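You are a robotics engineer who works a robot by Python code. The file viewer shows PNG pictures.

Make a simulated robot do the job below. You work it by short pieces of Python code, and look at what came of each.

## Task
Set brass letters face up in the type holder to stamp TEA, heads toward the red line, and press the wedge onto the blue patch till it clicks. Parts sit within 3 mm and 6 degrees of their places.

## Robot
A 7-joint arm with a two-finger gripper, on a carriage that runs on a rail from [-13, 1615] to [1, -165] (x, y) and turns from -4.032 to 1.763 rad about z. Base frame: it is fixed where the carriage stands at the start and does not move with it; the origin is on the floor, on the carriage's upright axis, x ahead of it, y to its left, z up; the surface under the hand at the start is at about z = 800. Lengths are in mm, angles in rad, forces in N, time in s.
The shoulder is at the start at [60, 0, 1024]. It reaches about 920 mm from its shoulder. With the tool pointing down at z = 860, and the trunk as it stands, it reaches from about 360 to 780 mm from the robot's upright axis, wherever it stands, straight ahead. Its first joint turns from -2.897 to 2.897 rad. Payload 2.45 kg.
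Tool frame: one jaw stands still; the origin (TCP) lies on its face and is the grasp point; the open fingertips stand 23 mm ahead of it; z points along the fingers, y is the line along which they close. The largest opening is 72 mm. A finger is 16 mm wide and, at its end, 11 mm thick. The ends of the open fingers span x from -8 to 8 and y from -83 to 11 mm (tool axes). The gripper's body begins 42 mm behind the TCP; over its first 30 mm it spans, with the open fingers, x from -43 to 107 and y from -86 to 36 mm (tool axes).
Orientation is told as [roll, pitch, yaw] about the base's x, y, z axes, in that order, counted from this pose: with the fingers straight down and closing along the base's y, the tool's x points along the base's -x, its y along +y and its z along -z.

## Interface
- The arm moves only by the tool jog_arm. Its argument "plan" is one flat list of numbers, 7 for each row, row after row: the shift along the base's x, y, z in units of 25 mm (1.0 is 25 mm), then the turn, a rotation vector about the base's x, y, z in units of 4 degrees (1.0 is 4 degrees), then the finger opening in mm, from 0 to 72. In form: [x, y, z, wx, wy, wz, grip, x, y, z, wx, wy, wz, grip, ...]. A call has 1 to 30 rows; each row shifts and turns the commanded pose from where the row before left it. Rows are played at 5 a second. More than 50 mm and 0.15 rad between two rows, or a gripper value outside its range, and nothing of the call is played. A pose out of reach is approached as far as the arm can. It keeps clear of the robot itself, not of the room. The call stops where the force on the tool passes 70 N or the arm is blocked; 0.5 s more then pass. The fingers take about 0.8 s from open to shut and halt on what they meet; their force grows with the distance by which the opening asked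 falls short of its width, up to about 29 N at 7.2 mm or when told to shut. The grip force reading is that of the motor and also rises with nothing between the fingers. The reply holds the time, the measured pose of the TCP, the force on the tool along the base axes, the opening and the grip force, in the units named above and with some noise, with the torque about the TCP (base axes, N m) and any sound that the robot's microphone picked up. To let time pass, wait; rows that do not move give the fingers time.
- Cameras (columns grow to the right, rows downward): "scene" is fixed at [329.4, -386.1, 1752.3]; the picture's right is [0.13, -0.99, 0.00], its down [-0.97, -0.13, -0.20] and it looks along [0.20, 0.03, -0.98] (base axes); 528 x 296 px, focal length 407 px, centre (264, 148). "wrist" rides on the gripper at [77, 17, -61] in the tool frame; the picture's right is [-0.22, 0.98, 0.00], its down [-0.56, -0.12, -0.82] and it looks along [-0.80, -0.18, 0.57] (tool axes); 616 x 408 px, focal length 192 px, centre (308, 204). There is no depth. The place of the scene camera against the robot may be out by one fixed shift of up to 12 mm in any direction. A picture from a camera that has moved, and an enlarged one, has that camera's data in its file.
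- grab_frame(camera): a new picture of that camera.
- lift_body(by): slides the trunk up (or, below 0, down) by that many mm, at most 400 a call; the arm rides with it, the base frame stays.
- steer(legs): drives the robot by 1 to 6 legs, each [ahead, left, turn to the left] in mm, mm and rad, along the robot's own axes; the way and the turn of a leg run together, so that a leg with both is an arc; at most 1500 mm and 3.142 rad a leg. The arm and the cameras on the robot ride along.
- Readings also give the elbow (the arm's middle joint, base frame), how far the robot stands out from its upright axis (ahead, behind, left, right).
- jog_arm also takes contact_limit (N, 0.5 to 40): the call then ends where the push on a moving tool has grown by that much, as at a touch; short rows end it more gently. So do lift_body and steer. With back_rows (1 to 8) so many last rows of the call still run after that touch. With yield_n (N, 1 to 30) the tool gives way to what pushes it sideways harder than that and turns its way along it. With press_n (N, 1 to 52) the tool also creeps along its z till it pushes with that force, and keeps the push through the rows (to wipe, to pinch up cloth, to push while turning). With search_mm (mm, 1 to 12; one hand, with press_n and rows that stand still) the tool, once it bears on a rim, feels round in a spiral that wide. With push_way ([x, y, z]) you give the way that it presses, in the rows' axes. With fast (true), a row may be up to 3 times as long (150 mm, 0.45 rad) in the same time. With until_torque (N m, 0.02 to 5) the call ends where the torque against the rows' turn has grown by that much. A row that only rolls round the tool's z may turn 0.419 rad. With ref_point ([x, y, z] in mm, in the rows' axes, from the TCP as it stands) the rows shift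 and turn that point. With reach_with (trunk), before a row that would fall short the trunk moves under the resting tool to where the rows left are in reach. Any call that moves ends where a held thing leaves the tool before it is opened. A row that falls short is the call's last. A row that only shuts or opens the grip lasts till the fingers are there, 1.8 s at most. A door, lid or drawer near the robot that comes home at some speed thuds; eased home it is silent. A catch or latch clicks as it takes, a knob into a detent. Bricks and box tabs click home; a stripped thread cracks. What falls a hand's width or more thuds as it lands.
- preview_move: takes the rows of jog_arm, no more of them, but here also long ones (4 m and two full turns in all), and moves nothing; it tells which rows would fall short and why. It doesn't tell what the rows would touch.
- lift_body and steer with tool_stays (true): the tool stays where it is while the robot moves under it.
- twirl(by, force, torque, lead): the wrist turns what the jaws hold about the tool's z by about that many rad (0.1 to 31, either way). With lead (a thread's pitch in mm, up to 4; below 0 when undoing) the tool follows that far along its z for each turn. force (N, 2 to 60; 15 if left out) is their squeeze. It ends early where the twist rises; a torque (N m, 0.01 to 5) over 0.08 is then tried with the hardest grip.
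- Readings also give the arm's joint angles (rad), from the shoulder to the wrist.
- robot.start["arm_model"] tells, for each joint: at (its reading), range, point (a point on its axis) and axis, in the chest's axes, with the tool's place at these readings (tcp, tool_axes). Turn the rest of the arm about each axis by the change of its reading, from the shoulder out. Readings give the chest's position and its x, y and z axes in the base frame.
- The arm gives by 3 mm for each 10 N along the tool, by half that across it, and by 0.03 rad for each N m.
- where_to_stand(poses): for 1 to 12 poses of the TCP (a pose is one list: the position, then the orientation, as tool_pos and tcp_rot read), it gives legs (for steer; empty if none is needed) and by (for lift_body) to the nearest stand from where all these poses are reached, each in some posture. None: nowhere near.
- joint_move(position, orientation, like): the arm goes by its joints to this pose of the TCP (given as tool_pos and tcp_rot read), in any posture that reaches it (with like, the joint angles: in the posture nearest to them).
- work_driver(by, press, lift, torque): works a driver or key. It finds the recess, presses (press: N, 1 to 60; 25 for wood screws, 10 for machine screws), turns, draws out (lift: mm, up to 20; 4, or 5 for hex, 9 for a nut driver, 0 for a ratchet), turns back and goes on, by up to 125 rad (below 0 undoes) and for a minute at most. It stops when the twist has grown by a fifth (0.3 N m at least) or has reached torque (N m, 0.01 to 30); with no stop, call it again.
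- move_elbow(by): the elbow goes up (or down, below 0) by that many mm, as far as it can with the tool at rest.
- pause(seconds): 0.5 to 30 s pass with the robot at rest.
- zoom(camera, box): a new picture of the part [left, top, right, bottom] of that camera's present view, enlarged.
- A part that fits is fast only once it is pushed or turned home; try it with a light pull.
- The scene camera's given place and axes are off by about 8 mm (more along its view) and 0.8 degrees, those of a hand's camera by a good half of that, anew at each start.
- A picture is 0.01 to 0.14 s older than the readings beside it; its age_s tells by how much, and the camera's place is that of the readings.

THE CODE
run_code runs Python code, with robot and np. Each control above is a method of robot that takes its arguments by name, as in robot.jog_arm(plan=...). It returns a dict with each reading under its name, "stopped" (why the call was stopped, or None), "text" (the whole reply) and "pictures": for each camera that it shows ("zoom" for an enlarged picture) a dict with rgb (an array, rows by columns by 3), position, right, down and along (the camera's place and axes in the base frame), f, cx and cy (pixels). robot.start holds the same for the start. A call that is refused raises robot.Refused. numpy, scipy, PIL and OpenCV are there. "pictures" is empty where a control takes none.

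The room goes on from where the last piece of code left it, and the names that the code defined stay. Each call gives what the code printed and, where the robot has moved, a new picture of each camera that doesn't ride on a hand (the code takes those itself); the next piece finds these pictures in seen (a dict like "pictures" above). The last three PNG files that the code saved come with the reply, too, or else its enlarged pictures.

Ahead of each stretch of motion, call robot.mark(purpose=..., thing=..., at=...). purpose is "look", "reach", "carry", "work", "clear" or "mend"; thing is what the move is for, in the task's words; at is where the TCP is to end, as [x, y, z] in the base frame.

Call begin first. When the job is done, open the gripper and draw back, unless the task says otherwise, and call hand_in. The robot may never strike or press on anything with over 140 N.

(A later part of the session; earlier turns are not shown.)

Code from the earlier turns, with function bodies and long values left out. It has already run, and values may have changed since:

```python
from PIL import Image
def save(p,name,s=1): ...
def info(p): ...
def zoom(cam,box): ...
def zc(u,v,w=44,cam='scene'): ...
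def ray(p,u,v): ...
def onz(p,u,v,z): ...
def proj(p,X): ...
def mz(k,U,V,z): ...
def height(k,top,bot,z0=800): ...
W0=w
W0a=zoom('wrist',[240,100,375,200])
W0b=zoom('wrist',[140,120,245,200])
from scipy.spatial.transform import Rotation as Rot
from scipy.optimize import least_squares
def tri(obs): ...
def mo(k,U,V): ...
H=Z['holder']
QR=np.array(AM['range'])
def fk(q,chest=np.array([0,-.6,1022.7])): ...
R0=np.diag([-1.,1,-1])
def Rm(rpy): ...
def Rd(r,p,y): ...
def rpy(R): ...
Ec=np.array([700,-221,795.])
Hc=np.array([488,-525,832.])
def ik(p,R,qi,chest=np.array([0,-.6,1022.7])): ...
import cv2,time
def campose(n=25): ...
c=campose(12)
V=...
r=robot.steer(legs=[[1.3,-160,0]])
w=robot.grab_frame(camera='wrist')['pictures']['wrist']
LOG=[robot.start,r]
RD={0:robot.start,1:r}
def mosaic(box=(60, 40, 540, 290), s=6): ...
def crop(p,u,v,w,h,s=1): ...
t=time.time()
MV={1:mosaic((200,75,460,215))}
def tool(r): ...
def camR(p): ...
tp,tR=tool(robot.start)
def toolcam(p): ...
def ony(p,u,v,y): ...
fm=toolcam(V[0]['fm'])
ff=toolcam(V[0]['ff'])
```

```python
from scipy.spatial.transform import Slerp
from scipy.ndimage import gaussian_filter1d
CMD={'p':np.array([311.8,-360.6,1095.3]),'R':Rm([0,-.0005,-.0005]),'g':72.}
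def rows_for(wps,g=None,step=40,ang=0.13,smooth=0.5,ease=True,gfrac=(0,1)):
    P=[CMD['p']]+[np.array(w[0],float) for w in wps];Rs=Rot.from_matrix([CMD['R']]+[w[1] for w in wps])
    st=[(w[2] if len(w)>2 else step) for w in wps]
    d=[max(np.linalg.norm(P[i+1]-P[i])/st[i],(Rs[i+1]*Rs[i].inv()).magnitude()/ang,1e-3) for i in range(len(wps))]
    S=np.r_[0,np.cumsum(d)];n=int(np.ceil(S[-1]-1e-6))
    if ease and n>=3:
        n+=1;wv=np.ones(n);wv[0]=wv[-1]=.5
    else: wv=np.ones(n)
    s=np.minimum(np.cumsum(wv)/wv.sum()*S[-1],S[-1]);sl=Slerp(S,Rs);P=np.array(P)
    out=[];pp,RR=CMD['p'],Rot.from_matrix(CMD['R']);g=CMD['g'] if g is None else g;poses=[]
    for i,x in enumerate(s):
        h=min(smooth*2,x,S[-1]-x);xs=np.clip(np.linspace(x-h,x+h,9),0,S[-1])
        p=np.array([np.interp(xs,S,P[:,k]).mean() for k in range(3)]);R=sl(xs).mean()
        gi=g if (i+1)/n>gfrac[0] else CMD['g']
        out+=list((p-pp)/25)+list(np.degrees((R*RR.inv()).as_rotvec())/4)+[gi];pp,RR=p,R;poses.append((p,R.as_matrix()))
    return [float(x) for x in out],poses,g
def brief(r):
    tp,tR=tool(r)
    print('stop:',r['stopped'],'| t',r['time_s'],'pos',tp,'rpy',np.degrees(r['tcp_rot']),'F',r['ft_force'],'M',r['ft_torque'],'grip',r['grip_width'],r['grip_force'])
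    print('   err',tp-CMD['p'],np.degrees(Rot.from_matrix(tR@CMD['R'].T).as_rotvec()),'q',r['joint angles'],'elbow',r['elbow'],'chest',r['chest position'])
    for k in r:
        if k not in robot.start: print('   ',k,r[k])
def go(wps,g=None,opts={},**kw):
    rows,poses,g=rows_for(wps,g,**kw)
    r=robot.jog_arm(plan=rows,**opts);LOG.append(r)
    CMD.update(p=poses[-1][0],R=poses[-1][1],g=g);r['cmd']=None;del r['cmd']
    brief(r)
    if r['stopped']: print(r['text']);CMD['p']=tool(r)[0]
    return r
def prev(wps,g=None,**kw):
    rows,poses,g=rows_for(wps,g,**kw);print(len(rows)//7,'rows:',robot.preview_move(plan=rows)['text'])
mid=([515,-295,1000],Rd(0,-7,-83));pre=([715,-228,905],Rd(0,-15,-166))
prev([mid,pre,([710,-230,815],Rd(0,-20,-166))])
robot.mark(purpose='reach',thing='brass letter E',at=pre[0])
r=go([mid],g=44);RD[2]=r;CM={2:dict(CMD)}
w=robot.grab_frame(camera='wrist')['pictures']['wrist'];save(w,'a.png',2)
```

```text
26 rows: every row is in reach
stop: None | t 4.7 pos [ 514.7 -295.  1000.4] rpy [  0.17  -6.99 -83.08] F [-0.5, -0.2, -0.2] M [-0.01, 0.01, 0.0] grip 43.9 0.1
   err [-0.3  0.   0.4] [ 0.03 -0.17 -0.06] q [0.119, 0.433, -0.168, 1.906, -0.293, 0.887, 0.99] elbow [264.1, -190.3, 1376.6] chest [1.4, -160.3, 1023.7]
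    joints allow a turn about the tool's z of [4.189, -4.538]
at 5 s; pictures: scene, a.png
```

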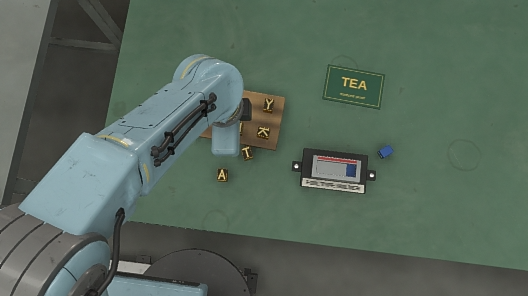

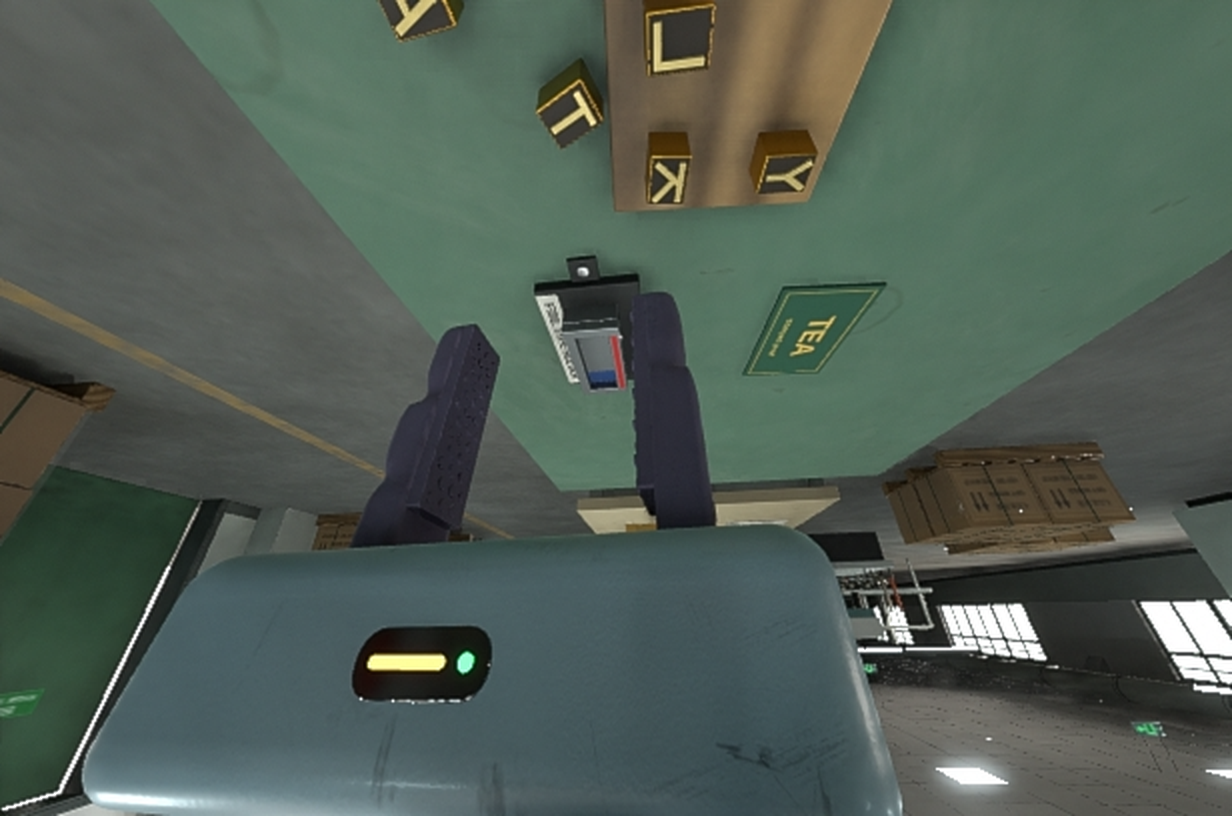

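```python
MV[2]=mosaic((190,0,450,200));save(MV[2],'a.png')
r=go([pre]);RD[3]=r;CM[3]=dict(CMD)
w=robot.grab_frame(camera='wrist')['pictures']['wrist'];save(w,'b.png',2)
```

```text
stop: None | t 7.7 pos [ 715.6 -226.   904.7] rpy [   0.17  -15.13 -165.93] F [-0.1, 0.5, -1.0] M [0.03, 0.04, 0.0] grip 43.9 0.1
   err [ 0.6  2.  -0.3] [-0.19  0.08  0.12] q [-0.079, 1.175, -0.466, 0.789, -0.236, 1.791, 2.098] elbow [448.8, -148.1, 1149.2] chest [1.7, -160.3, 1023.7]
    joints allow a turn about the tool's z of [1.92, -5.411]
at 8 s; pictures: scene, a.png, b.png
```

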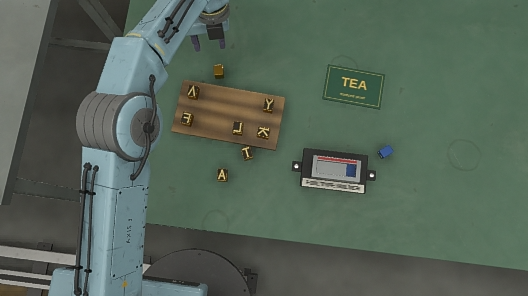

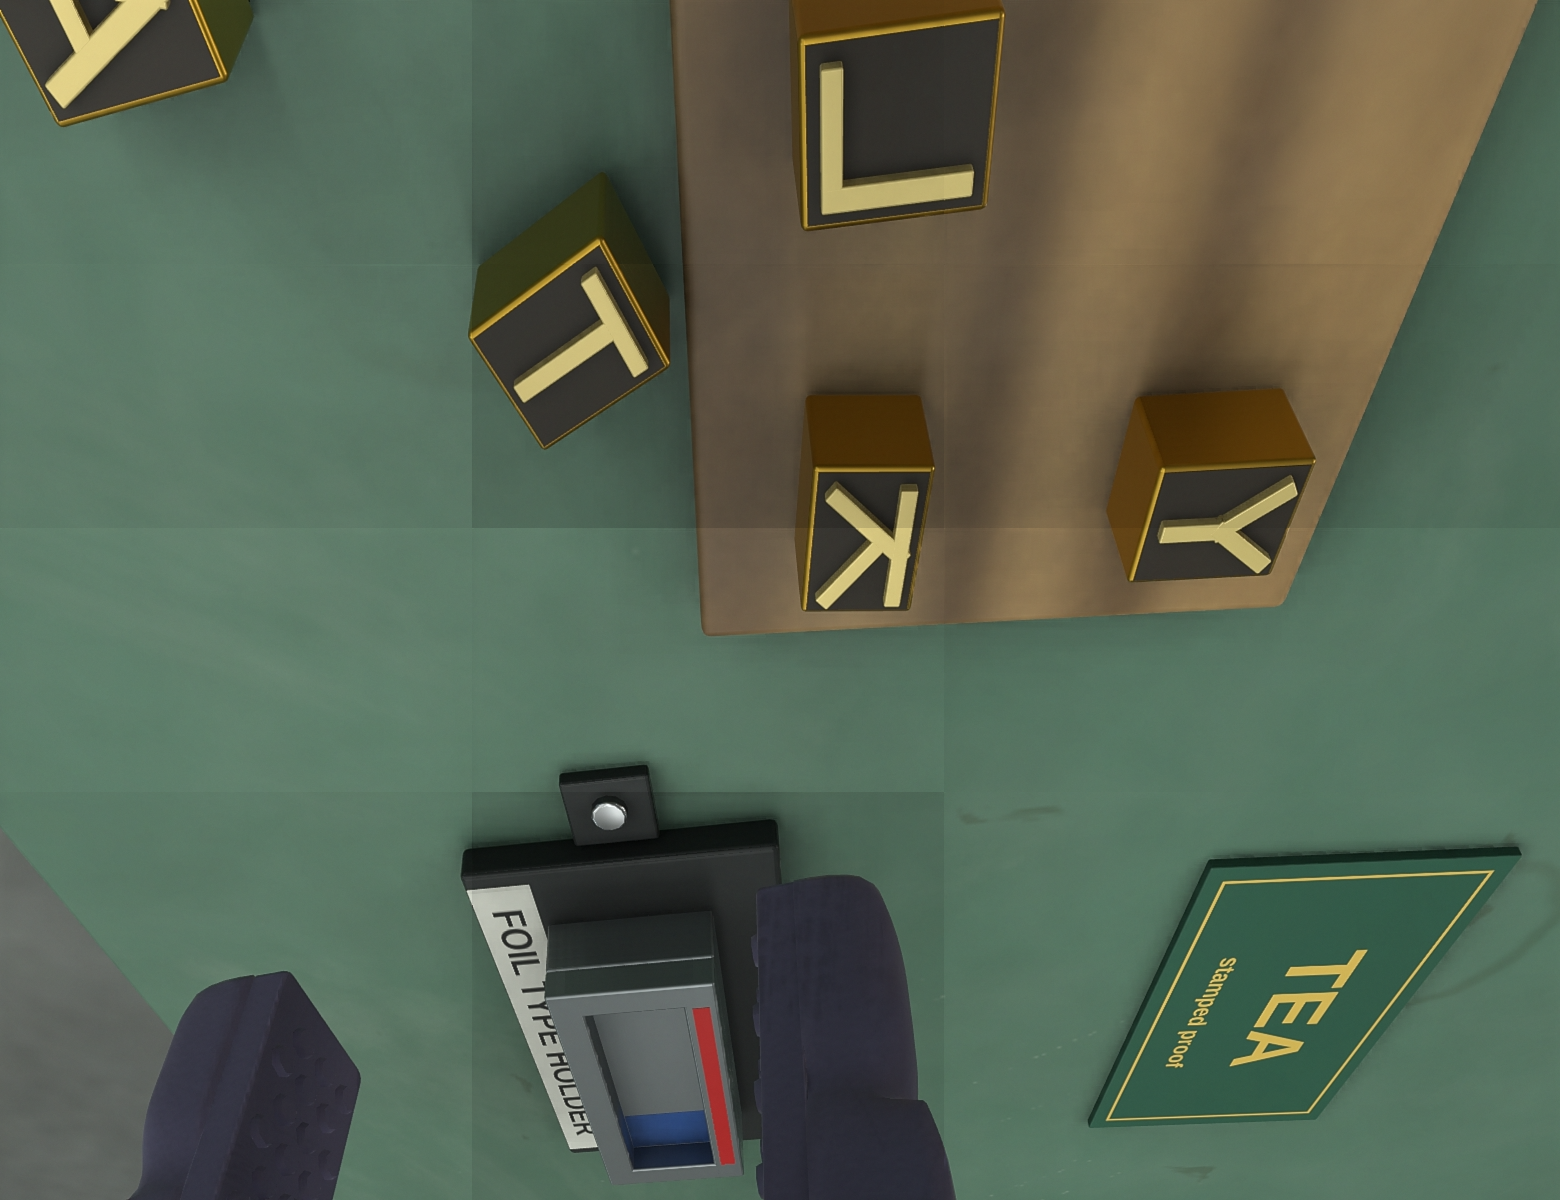

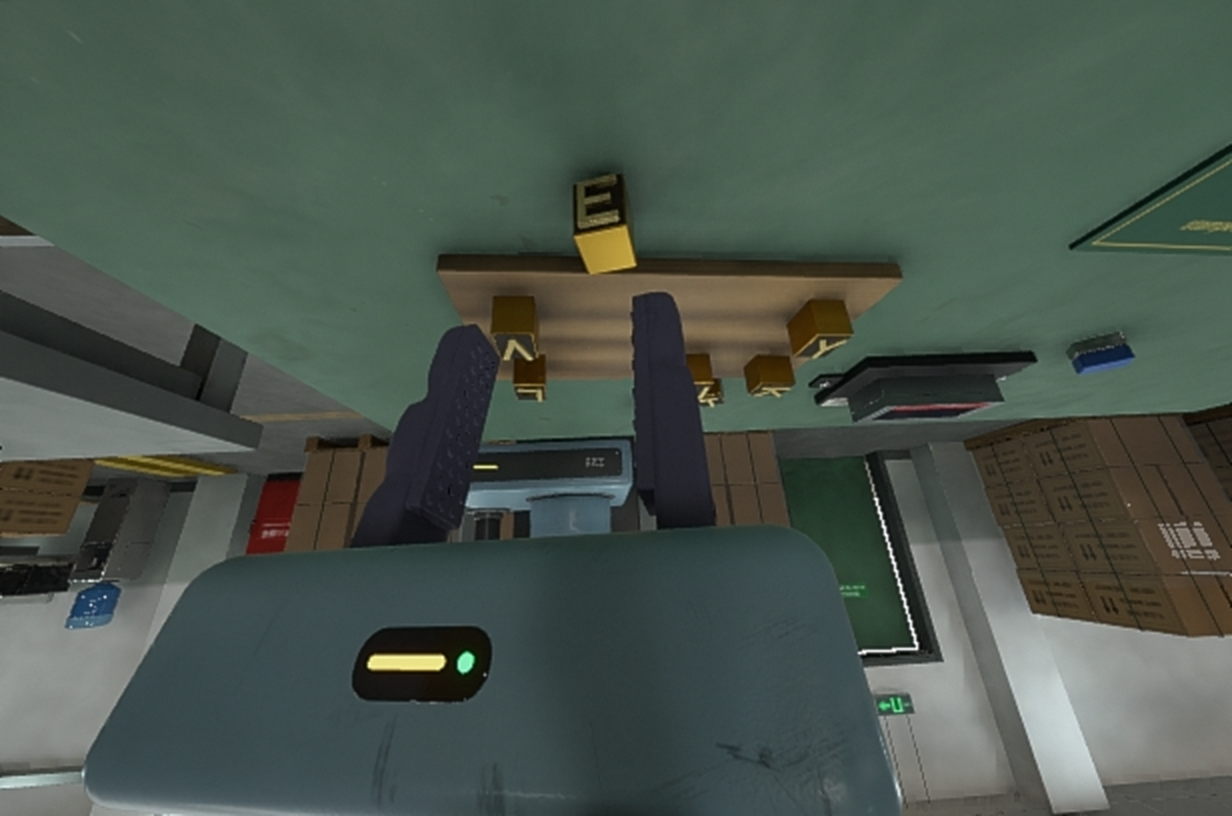

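```python
MV[3]=mosaic((200,70,470,270));save(MV[3],'a.png')
MV3b=mosaic((400,60,616,220));save(MV3b,'b.png')
S3=zc(208,40,88);save(S3,'c.png',2)
print(info(MV[3]),info(MV[2]))
```

```text
{'position': array([ 806.7, -221.6,  944.5]), 'right': array([ 0.03, -1.  ,  0.06]), 'down': array([-0.35,  0.04,  0.94]), 'along': array([-0.94, -0.05, -0.35]), 'f': 1153.8000000000002, 'cx': 648.0, 'cy': 804.0, 'age_s': 0.042} {'position': array([ 521.2, -211.6, 1052. ]), 'right': array([ 0.99, -0.09,  0.03]), 'down': array([-0.07, -0.47,  0.88]), 'along': array([-0.07, -0.88, -0.47]), 'f': 1153.8000000000002, 'cx': 708.0, 'cy': 1224.0, 'age_s': 0.017}
at 8 s; pictures: a.png, b.png, c.png
```

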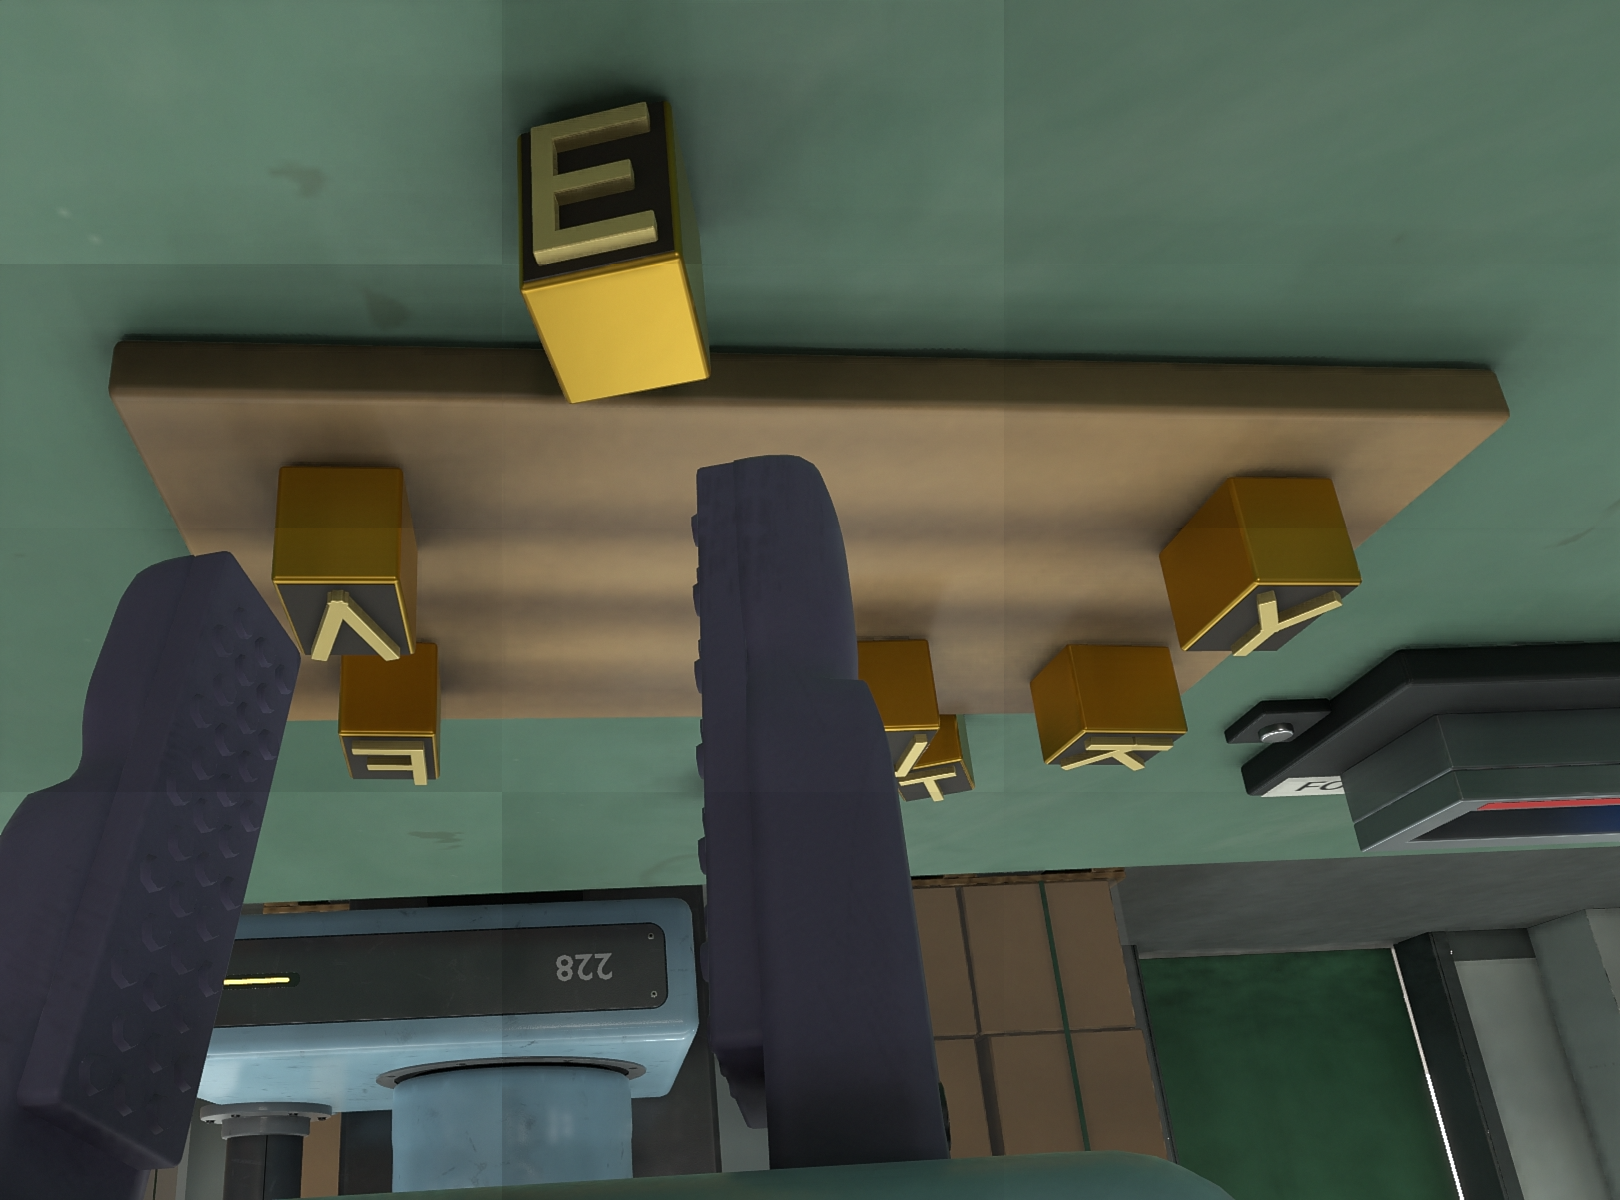

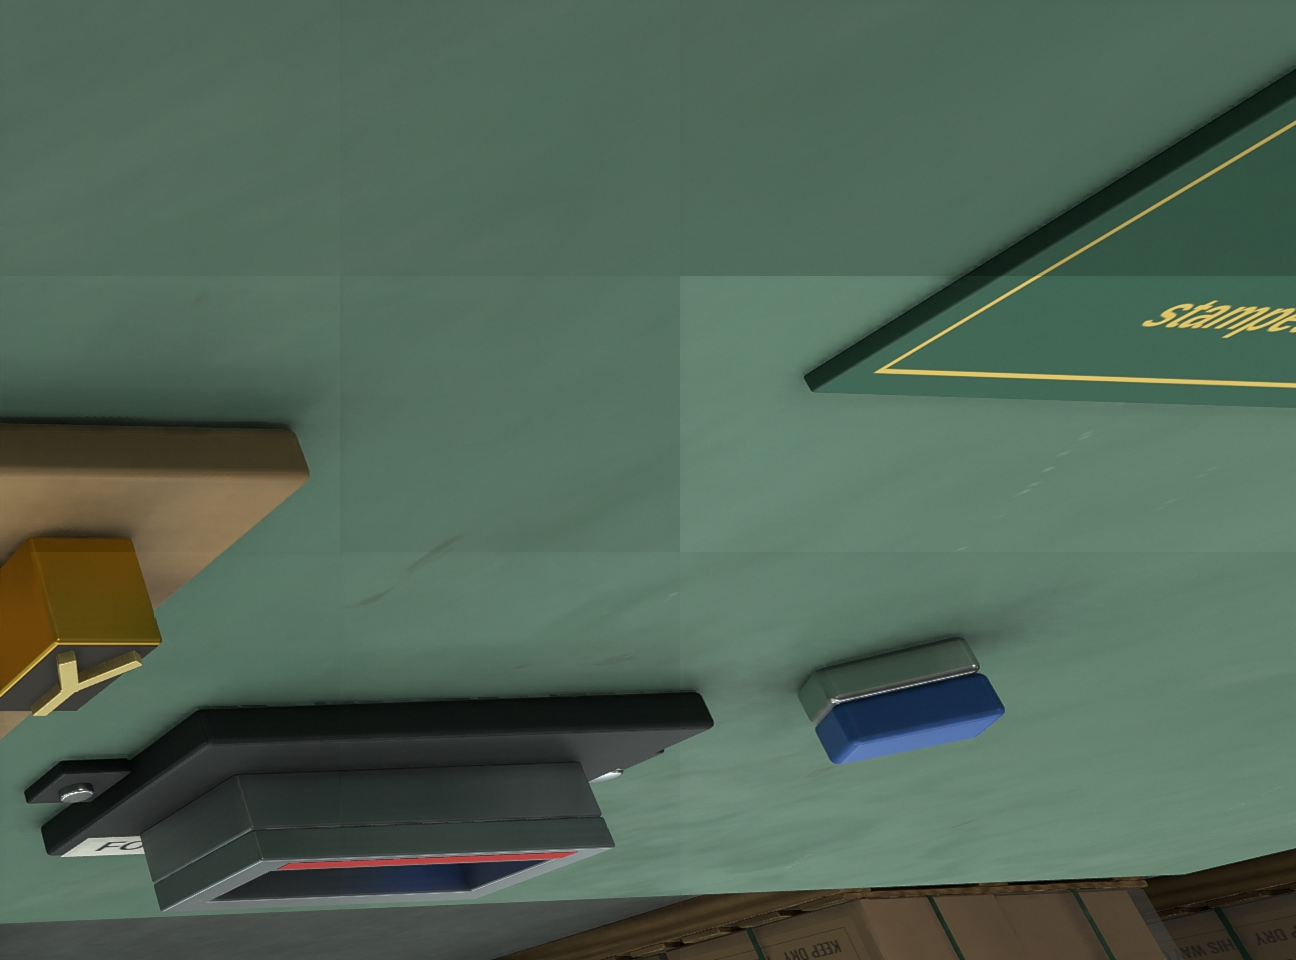

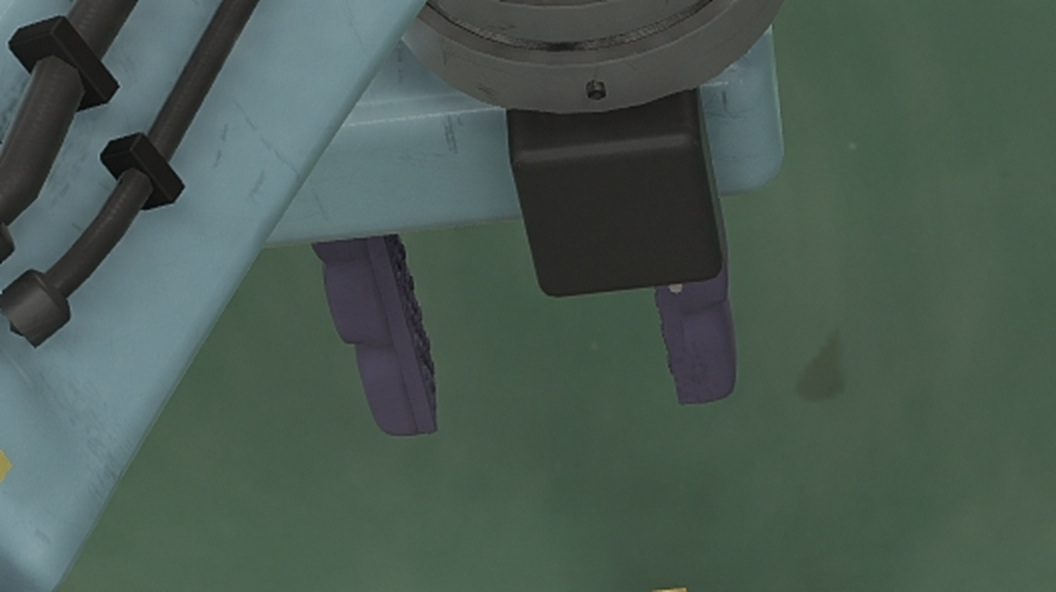

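```python
Zcard=zc(354,87,88)
OBS=[]  # (view, name, xn, yn, sigma)
def add(view,p,s,d,sig=1.5):
    for n,(u,v) in d.items(): OBS.append((view,n,(u/s-p['cx'])/p['f'],(v/s-p['cy'])/p['f'],sig/s/p['f']))
def addm(k,d):
    for n,(U,Vv) in d.items():
        p,u,v=mo(k,U,Vv);add('S',p,1,{n:(u,v)},2.5)
add('S',Zcard,2,{'c.fl':(243,52),'c.fr':(871,164),'c.nr':(819,531),'c.nl':(181,414)},2)
add('S',H,2,{'p.fl':(343,172),'p.fr':(779,224),'p.nr':(767,368),'p.nl':(331,316),'r.fl':(350,138),'r.fr':(780,189),'r.nr':(778,213),'r.nl':(348,162),
 'l.nl':(177,457),'l.nr':(854,540),'l.fl':(185,372),'l.fr':(860,452),'o.fl':(303,122),'o.fr':(826,184),'o.nr':(809,418),'o.nl':(281,355),'b.fl':(668,221),'q.fr':(767,233),'q.fl':(346,182)},2)
addm('T',{'T.flt':(74,686),'T.frt':(181,654),'T.nrt':(220,787),'T.nlt':(113,818)})
addm('A',{'A.flt':(381,661),'A.frt':(494,664),'A.nrt':(485,809),'A.nlt':(372,804)})
addm('Y',{'Y.flt':(104,374),'Y.frt':(213,393),'Y.nrt':(187,525),'Y.nlt':(78,506)})
addm('blank',{'E.flt':(80,85),'E.frt':(188,74),'E.nrt':(198,184),'E.nlt':(91,195),'E.nlb':(108,246),'E.nrb':(214,235)})
add(0,V[0]['fm'],2,{'c.nl':(1098,223),'c.fl':(1155,308),'c.fr':(932,327),'c.nr':(860,249)})
add(0,W0b,1.6,{'p.nl':(556,302),'p.nr':(278,356),'p.fr':(359,430),'l.nl':(603,124),'l.fl':(646,182),'l.nr':(150,223),'l.fr':(207,273),'o.nl':(564,268),'o.fl':(679,400),'o.nr':(220,337)},2)
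add(0,W0a,1.6,{'A.nlt':(398,85),'A.nrt':(328,107),'A.frt':(365,189),'A.flt':(432,170),'T.nlt':(283,281),'T.nlb':(290,236),'T.frt':(296,364),'T.flt':(341,334),'T.nrt':(237,313),'Y.nlt':(329,559),'Y.nrt':(270,564)},2)
add(1,MV[1],1,{'c.nl':(571,686),'c.nr':(316,710),'c.fl':(600,777),'c.fr':(371,797),'p.nl':(424,410),'p.nr':(185,456),'p.fr':(226,517),'p.fl':(455,479),
 'r.nl':(457,484),'r.fl':(462,495),'r.nr':(230,523),'r.fr':(237,534),'l.nl':(474,266),'l.fl':(492,316),'l.nr':(87,350),'l.fr':(118,394),
 'o.nl':(439,381),'o.fl':(488,493),'o.nr':(145,440),'o.fr':(219,541),'b.fl':(281,492),'q.fr':(236,501),'q.fl':(444,463),
 'T.nlt':(924,316),'T.nrt':(866,350),'T.frt':(903,405),'T.flt':(959,372),'T.nlb':(915,274),'T.nrb':(857,309),
 'A.nlt':(1120,101),'A.nrt':(1040,125),'A.frt':(1042,216),'A.flt':(1119,194),'A.nlb':(1102,61),'A.nrb':(1023,86),
 'E.nlt':(1167,663),'E.nrt':(1115,677),'E.frt':(1122,705),'E.flt':(1172,693),'E.nlb':(1152,617),'E.nrb':(1101,630)})
add(2,MV[2],1,{'c.nl':(1224,883),'c.fl':(1492,872),'c.fr':(1309,1112),'c.nr':(1107,1119),'p.nl':(585,1016),'p.fl':(685,1008),'p.fr':(714,1165),'p.nr':(633,1170),
 'r.nl':(693,1008),'r.fl':(710,1007),'r.fr':(735,1163),'r.nr':(721,1164),'l.nl':(467,890),'l.fl':(529,885),'l.nr':(570,1149),
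 'o.nl':(550,997),'o.fl':(716,984),'o.nr':(614,1184),'o.fr':(743,1175),'b.fl':(704,1110),'b.nl':(625,1116),'q.fr':(709,1141),'q.nr':(635,1146),
 'T.flt':(601,239),'T.frt':(670,365),'T.nrt':(545,450),'T.nlt':(469,336),'T.flb':(603,171),'T.nlb':(478,266),'A.nrt':(61,127),'A.frt':(227,80),
 'Y.nlt':(1163,468),'Y.flt':(1315,460),'Y.frt':(1270,575),'Y.nrt':(1130,581),'Y.nlb':(1138,396),'Y.flb':(1283,388)})
add(3,MV[3],1,{'E.flt':(522,291),'E.frt':(680,255),'E.nrt':(710,378),'E.nlt':(571,404),'E.flb':(518,135),'E.frb':(668,99),
 'Y.flt':(1258,582),'Y.frt':(1361,583),'Y.nlt':(1183,650),'Y.flb':(1235,477),'Y.frb':(1331,478)},2)
add(3,MV3b,1,{'c.nl':(880,371),'p.nr':(470,891),'p.nl':(209,900),'r.fl':(287,864),'r.fr':(578,852),'l.nl':(61,856),'o.fl':(262,860),'o.fr':(614,846),'o.nl':(161,910)},2)
add('F',V[0]['fm'],2,{('m',71.8,1,0):(787,48),('m',71.8,-1,0):(884,152),('m',71.8,-1,1):(683,682),('m',71.8,1,1):(513,615)},4)
add('F',MV[3],1,{('m',43.9,1,0):(231,552),('m',43.9,-1,0):(301,657),('m',43.9,-1,1):(178,1166),('f',0,1,0):(697,468),('f',0,1,1):(716,1047)},4)
Rc0=Rot.from_matrix(np.array([[-0.2173,0.9761,0.0006],[-0.5595,-0.1238,-0.8196],[-0.7999,-0.1785,0.5729]]).T).as_matrix();tc0=np.array([77.,17,-61.3])
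VP={}
def setview(i,r,p):
    tp,tR=tool(r);R2=camR(p)@Rc0.T;R=Rot.from_matrix([tR,R2]).mean().as_matrix()
    VP[i]=((tp+p['position']-R@tc0)/2,R)
    print(i,tp,p['position']-R@tc0,1000*Rot.from_matrix(tR.T@R2).as_rotvec(),fk(np.array(r['joint angles']),np.array(r['chest position']))[0])
for i,p in((0,W0),(1,MV[1]),(2,MV[2]),(3,MV[3])):setview(i,RD[i],p)
PAR={'cam':(np.zeros(6),[4,4,4,8,8,8]),'S':(np.zeros(6),[10,10,12,14,14,14]),'zt':([785.],[50]),'dim':([28.,22,24],[2,2,2]),
 'hold':([490.,-535,0],[50,50,10]),'p':([30.,90,825],[5,5,50]),'o':([50.,110],[5,5]),'q':([815.,-22],[50,10]),'r':([17.,22,45],[5,5,5]),'l':([-48.,-30,73,795],[10,10,10,50]),
 'c':([690.,-550,0,70,120,788],[50,50,10,20,20,50]),'A':([442.,-272,5],[50,50,10]),'T':([500.,-322,24],[50,50,10]),'Y':([620.,-350,0],[50,50,10]),'E':([695.,-224,14],[50,50,10]),
 'fing':([8.,8,23,-30,0.3],[.7,1,.7,5,.7])}
DIMS={}
def point(n,P):
    o,c=n.split('.');sx=1 if c[0]=='f' else -1;sy=1 if c[1]=='l' else -1
    if o=='c': b=P['c'];l=[sx*b[3]/2,sy*b[4]/2,b[5]]
    elif o in 'poqbrl':
        b=P['hold'];p=P['p']
        l={'p':[sx*p[0]/2,sy*p[1]/2,p[2]],'o':[sx*P['o'][0]/2,sy*P['o'][1]/2,p[2]],'q':[sx*p[0]/2,sy*p[1]/2,P['q'][0]],'b':[sx*p[0]/2,P['q'][1],P['q'][0]],
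           'r':[P['r'][(sx+1)//2],sy*P['r'][2],p[2]+.2],'l':[P['l'][(sx+1)//2],sy*P['l'][2],P['l'][3]]}[o]
    elif o=='W':
        b=P['W'];d=P['wd'];k={'b':0,'m':0,'u':1,'t':1}[c[2]]
        l=[sx*d[2*k]/2,sy*d[2*k+1]/2,P['zt'][0]+{'b':0,'m':d[4],'u':d[4],'t':d[5]}[c[2]]]
    else:
        b=P[o];d=P['dim'][[2,1,0]] if o=='E' else P['dim'];z=P['q'][0] if o.endswith('h') else P['zt'][0]
        l=[sx*d[0]/2,sy*d[1]/2,z+(d[2] if c[2]=='t' else 0)]
    a=np.radians(b[2]);ca,sa=np.cos(a),np.sin(a)
    return np.array([b[0]+ca*l[0]-sa*l[1],b[1]+sa*l[0]+ca*l[1],l[2]])
def rv(x): return cv2.Rodrigues(np.asarray(x,float)/1000)[0]
RS=camR(H)
def toolpose(v,P):
    d=P['v%s'%v];return VP[v][0]+d[:3],rv(d[3:])@VP[v][1]
def cams(P):
    tc=tc0+P['cam'][:3];Rc=rv(P['cam'][3:])@Rc0
    C={'F':(tc,Rc),'S':(H['position']+P['S'][:3],rv(P['S'][3:])@RS)}
    for v in VP:
        p,R=toolpose(v,P);C[v]=(p+R@tc,R@Rc)
    return C
SOL={}
def solve(show=True):
    global SOL
    for v in VP: PAR.setdefault('v%s'%v,(np.zeros(6),[.5,.5,.5,1.2,1.2,1.2]))
    ks=list(PAR);x0=np.concatenate([PAR[k][0] for k in ks]);sg=np.concatenate([PAR[k][1] for k in ks]);ix=np.cumsum([0]+[len(PAR[k][0]) for k in ks])
    un=lambda x:{k:x[ix[i]:ix[i+1]] for i,k in enumerate(ks)}
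    def f(x):
        P=un(x);C=cams(P);res=[];cache={}
        for v,n,a,b,s in OBS:
            if v=='F':
                F=P['fing'];X=np.array([n[2]*F[n[3]],(-n[1]-F[4]) if n[0]=='m' else F[4],F[2+n[3]]])
            else:
                if n not in cache: cache[n]=point(n,P)
                X=cache[n]
            d=(X-C[v][0])@C[v][1];res+=[(d[0]/d[2]-a)/s,(d[1]/d[2]-b)/s]
        return np.r_[res,(x-x0)/sg]
    xi=np.concatenate([SOL.get(k,PAR[k][0]) for k in ks])
    s=least_squares(f,xi,loss='soft_l1',f_scale=2);SOL=un(s.x);sd=un(np.sqrt(np.diag(np.linalg.inv(s.jac.T@s.jac))))
    e=s.fun[:2*len(OBS)].reshape(-1,2);print('rms',np.sqrt((e**2).mean()),[(OBS[i][:2],e[i].round(1)) for i in range(len(OBS)) if abs(e[i]).max()>2.5])
    for k in ks:
        if show is True or k in show: print(k,SOL[k],'+-',sd[k])
solve()
```

```text
0 [ 308.7 -201.1 1096. ] [ 309.96 -201.19 1097.  ] [ 0.69 -0.45 -0.21] [ 310.37 -200.86 1095.17]
1 [ 312.2 -360.6 1095. ] [ 311.41 -361.68 1096.66] [0.33 0.5  0.32] [ 311.97 -360.06 1096.17]
2 [ 514.7 -295.  1000.4] [ 514.77 -296.92 1000.48] [-2.9  -0.62 -1.61] [ 514.15 -295.93 1000.21]
3 [ 715.6 -226.   904.7] [ 714.98 -227.08  905.34] [2.78 1.09 2.08] [ 715.52 -225.44  904.51]
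rms 2.8398629698895808 [(('S', 'q.fl'), array([-2.7, -0.7])), (('S', 'T.flt'), array([-2.9,  1.7])), (('S', 'T.frt'), array([-3.4,  1.4])), (('S', 'T.nrt'), array([-2.6,  0.5])), (('S', 'Y.flt'), array([5.4, 5.7])), (('S', 'Y.frt'), array([4.5, 4.8])), (('S', 'Y.nrt'), array([6.1, 3.9])), (('S', 'Y.nlt'), array([6.8, 4.7])), (('S', 'E.flt'), array([ 1.1, -2.6])), (('S', 'E.frt'), array([ 0.1, -2.7])), ((0, 'c.fl'), array([4.7, 1.7])), ((0, 'c.nr'), array([-8.2, -2.6])), ((0, 'Y.nlt'), array([-6.5, -6.4])), ((0, 'Y.nrt'), array([-2.3, -5.9])), ((1, 'q.fl'), array([ 7.9, -2.9])), ((2, 'q.fr'), array([2.5, 0.4])), ((2, 'T.frt'), array([-0. ,  3.6])), ((2, 'Y.flt'), array([-3. , -2.7])), ((2, 'Y.frt'), array([-1.7, -5.4])), ((2, 'Y.nrt'), array([ 2.2, -4.1])), ((2, 'Y.flb'), array([-3.9, -2.8])), ((3, 'E.nrt'), array([0.1, 4. ])), ((3, 'E.nlt'), array([-0.5,  3.6])), ((3, 'Y.flt'), array([  1.4, -18.7])), ((3, 'Y.frt'), array([  2.3, -19.2])), ((3, 'Y.nlt'), array([  3.3, -17.7])), ((3, 'Y.flb'), array([ -1.4, -19.7])), ((3, 'Y.frb'), array([  1.1, -19.9]))]
cam [-3.18 -6.07  1.59  6.6  -0.09 -5.79] +- [0.48 0.4  0.87 1.41 1.3  2.22]
S [ -3.18  -1.67 -12.88   9.58   5.83  -0.41] +- [3.01 3.38 2.35 3.72 3.35 2.15]
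zt [802.8] +- [0.91]
dim [26.55 21.07 24.56] +- [0.15 0.13 0.24]
hold [ 475.39 -521.46    0.61] +- [0.64 0.63 0.14]
p [ 28.8   87.78 839.12] +- [0.25 0.36 0.94]
o [ 47.91 106.6 ] +- [0.28 0.38]
q [829.73 -23.73] +- [1.   0.37]
r [16.8  21.87 43.97] +- [0.23 0.22 0.19]
l [-44.24 -26.34  70.08 812.28] +- [0.23 0.23 0.23 0.96]
c [ 686.27 -548.81   -3.2    78.28  128.44  802.58] +- [0.87 0.79 0.19 0.42 0.5  1.04]
A [ 429.29 -268.51    5.7 ] +- [0.45 0.43 0.36]
T [ 486.02 -316.21   25.11] +- [0.44 0.39 0.37]
Y [ 604.82 -355.01   -1.85] +- [0.6  0.45 0.62]
E [ 676.12 -222.18   13.98] +- [0.66 0.49 0.44]
fing [  7.61   7.59  22.66 -31.18   0.71] +- [0.21 0.22 0.71 0.81 0.25]
v0 [ 0.63 -0.43 -0.23  1.49 -0.1  -2.19] +- [0.52 0.46 0.46 1.28 1.08 1.35]
v1 [-0.04 -0.05  1.26  3.58  0.05 -3.96] +- [0.44 0.43 0.53 1.66 1.04 1.43]
v2 [-1.41  0.17 -0.57 -0.68  4.73  6.98] +- [0.59 0.41 0.43 1.1  2.2  1.51]
v3 [ 0.36  0.29 -0.05  2.7   0.04  1.09] +- [0.53 0.5  0.44 1.73 1.13 1.2 ]
at 8 s; pictures: 112_zoom.png
```

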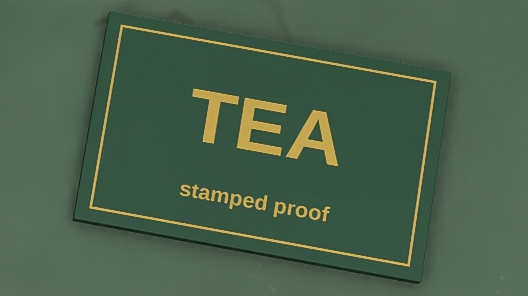

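```python
_point=point
PAR['board']=([10.],[5])
def point(n,P):
    X=_point(n,P)
    if n[0]=='Y': X[2]+=P['board'][0]
    return X
OBS[:]=[o for o in OBS if o[:2] not in [(0,'c.nr'),(1,'q.fl'),(0,'c.fl')]]
solve()
```

```text
rms 0.6314947860860353 [(('S', 'q.fl'), array([-3. , -0.6])), ((0, 'Y.nlt'), array([-4.3,  0.2])), ((2, 'o.nl'), array([-2.7,  0.9])), ((2, 'b.fl'), array([ 2.6, -0.1])), ((2, 'q.fr'), array([ 3.1, -0.2]))]
cam [-2.91 -5.45  1.4   7.26 -1.18 -2.2 ] +- [0.44 0.37 0.83 1.02 1.15 1.84]
S [ -3.73   2.96 -14.57   4.73   5.12  -2.66] +- [2.73 2.85 2.11 3.06 3.03 1.9 ]
zt [800.84] +- [0.83]
dim [27.1  21.23 23.38] +- [0.12 0.1  0.17]
hold [ 474.64 -521.3     0.48] +- [0.53 0.53 0.12]
p [ 28.98  87.82 840.24] +- [0.23 0.33 0.87]
o [ 47.87 106.48] +- [0.28 0.35]
q [830.6  -23.84] +- [0.94 0.38]
r [16.88 21.85 43.89] +- [0.22 0.21 0.18]
l [-44.1  -26.13  70.01 813.13] +- [0.21 0.22 0.2  0.89]
c [ 684.95 -549.2    -3.46   78.26  128.3   804.6 ] +- [0.71 0.72 0.17 0.37 0.44 0.92]
A [ 430.1  -268.79    5.33] +- [0.38 0.38 0.32]
T [ 487.25 -317.4    24.45] +- [0.36 0.34 0.3 ]
Y [ 603.67 -352.69   -3.37] +- [0.45 0.39 0.34]
E [ 675.43 -222.81   14.2 ] +- [0.6  0.46 0.41]
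fing [  7.61   7.64  22.82 -31.32   0.92] +- [0.21 0.22 0.68 0.78 0.24]
v0 [ 0.05  0.02 -0.41  0.39 -0.39  0.34] +- [0.42 0.41 0.46 0.99 1.07 0.89]
v1 [ 0.06  0.01  0.1   0.21  0.64 -0.23] +- [0.41 0.4  0.38 1.   1.02 0.85]
v2 [-0.42 -0.18  0.37 -0.06  0.97 -0.43] +- [0.39 0.39 0.36 0.99 1.11 0.85]
v3 [ 0.3   0.13 -0.06 -0.31  0.31  0.38] +- [0.49 0.47 0.4  1.07 1.11 0.95]
board [11.71] +- [0.3]
at 8 s; pictures: none, as the robot has not moved
```

```python
def Rz(a): return Rot.from_euler('z',a,degrees=True).as_matrix()
def e_poses(b,ut=2,wt=9,gap=.7):
    E=SOL['E'];R1=Rd(0,-b,E[2]-180);p1=np.r_[E[:2],800.3]+Rz(E[2])@[ut,-10.8-gap,wt]-23*R1[:,2]
    h=SOL['hold'];R2=Rd(0,90-b,h[2]);p2=np.r_[h[:2],830.2]+Rz(h[2])@[wt-13.8,9.5+10.8,12+ut]-23*R2[:,2]
    return p1,R1,p2,R2
up=lambda z:np.array([0,0,z*1.])
ch=np.array([1.6,-160.2,1023.7])
for b in (25,28,30):
    p1,R1,p2,R2=e_poses(b)
    Rmid=Rot.from_rotvec([0,np.radians(38),0]).as_matrix()@Rd(0,0,-85)
    wps=[(p1+up(35),R1),(p1,R1),(p1+[-5,0,50],R1),((p1+p2)/2+up(95),Rmid),(p2+up(35),R2),(p2,R2)]
    print(b,p1,p2);prev(wps,step=40,ang=.2,smooth=0.01,ease=False)
    q=np.array(RD[3]['joint angles'])
    for p,R in wps:
        q,e=ik(p,R,q,ch);print('  ',q,round(e,2))
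```

```text
25 [ 689.62 -231.09  830.15] [ 490.51 -500.87  853.92]
20 rows: every row is in reach
   [-0.09  1.25 -0.48  0.79 -0.33  1.91  2.04] 0.0
   [-0.08  1.3  -0.47  0.78 -0.3   1.85  2.08] 0.0
   [-0.09  1.21 -0.49  0.83 -0.34  1.91  2.03] 0.0
   [ 0.22  1.04 -0.2   1.03 -0.78  2.11  0.39] 0.0
   [ 0.39  1.26 -0.31  0.94 -1.29  2.48 -1.59] 0.0
   [ 0.41  1.32 -0.29  0.91 -1.25  2.44 -1.52] 0.0
28 [ 690.66 -230.82  829.61] [ 489.97 -500.87  855.  ]
20 rows: every row is in reach
   [-0.07  1.3  -0.5   0.69 -0.41  2.05  1.98] 0.0
   [-0.07  1.35 -0.49  0.68 -0.37  1.99  2.02] 0.0
   [-0.09  1.26 -0.5   0.74 -0.41  2.04  1.98] 0.0
   [ 0.22  1.04 -0.2   1.02 -0.79  2.11  0.39] 0.0
   [ 0.42  1.22 -0.25  0.98 -1.25  2.4  -1.48] 0.0
   [ 0.43  1.28 -0.22  0.95 -1.21  2.35 -1.42] 0.0
30 [ 691.34 -230.65  829.22] [ 489.58 -500.88  855.7 ]
20 rows: every row is in reach
   [-0.06  1.33 -0.51  0.61 -0.47  2.16  1.93] 0.0
   [-0.06  1.39 -0.5   0.6  -0.43  2.09  1.97] 0.0
   [-0.08  1.29 -0.51  0.68 -0.47  2.14  1.93] 0.0
   [ 0.23  1.04 -0.19  1.02 -0.79  2.12  0.39] 0.0
   [ 0.44  1.2  -0.21  1.   -1.22  2.35 -1.42] 0.0
   [ 0.45  1.26 -0.18  0.98 -1.19  2.29 -1.36] 0.0
at 8 s; pictures: scene
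```

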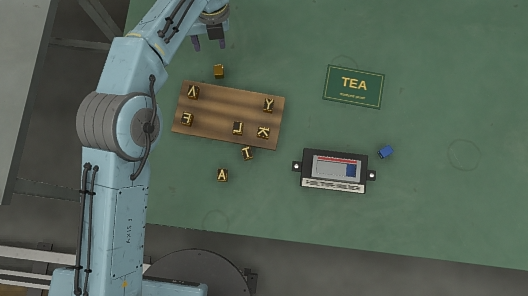

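```python
B=27
def view(i,r,box=(200,80,420,270)):
    MV[i]=mosaic(box);RD[i]=r;CM[i]=dict(CMD);setview(i,r,MV[i])
def calcam(i,p=None):
    p=dict(MV[i] if p is None else p);P=dict(SOL)
    for v in VP:P.setdefault('v%s'%v,np.zeros(6))
    c,R=cams(P)[i];p.update(position=c,right=R[:,0],down=R[:,1],along=R[:,2]);return p
def pred(i,names,p=None):
    c=calcam(i,p);print({n:tuple(int(round(x)) for x in proj(c,point(n,SOL))) for n in names})
def corners(o,zs='tb'): return [o+'.'+a+b+z for z in zs for a,b in('fl','fr','nr','nl')]
p1,R1,p2,R2=e_poses(B,gap=2.5)
robot.mark(purpose='reach',thing='brass letter E',at=[float(x) for x in p1])
r=go([(p1+up(28),R1)],g=36,step=20,ang=.08)
view(4,r,(200,40,470,270));save(MV[4],'a.png');pred(4,corners('E')+corners('Y'))
```

```text
stop: None | t 9.1 pos [ 691.  -231.7  859.1] rpy [   0.11  -27.04 -166.1 ] F [0.4, 0.3, 0.2] M [0.0, 0.02, -0.04] grip 35.9 0.1
   err [0.24 0.95 1.31] [-0.11  0.02 -0.25] q [-0.077, 1.292, -0.494, 0.721, -0.375, 1.993, 2.009] elbow [460.9, -146.6, 1099.1] chest [2.3, -160.2, 1023.3]
    joints allow a turn about the tool's z of [1.92, -5.236]
4 [ 691.  -231.7  859.1] [ 689.91 -232.65  859.9 ] [-3.11 -0.69 -1.67] [ 691.09 -232.15  858.05]
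{'E.flt': (422, 603), 'E.frt': (650, 560), 'E.nrt': (693, 664), 'E.nlt': (504, 697), 'E.flb': (403, 334), 'E.frb': (622, 282), 'E.nrb': (668, 433), 'E.nlb': (486, 472), 'Y.flt': (1360, 800), 'Y.frt': (1485, 792), 'Y.nrt': (1361, 840), 'Y.nlt': (1251, 847), 'Y.flb': (1333, 656), 'Y.frb': (1456, 651), 'Y.nrb': (1337, 716), 'Y.nlb': (1229, 722)}
at 9 s; pictures: scene, a.png
```

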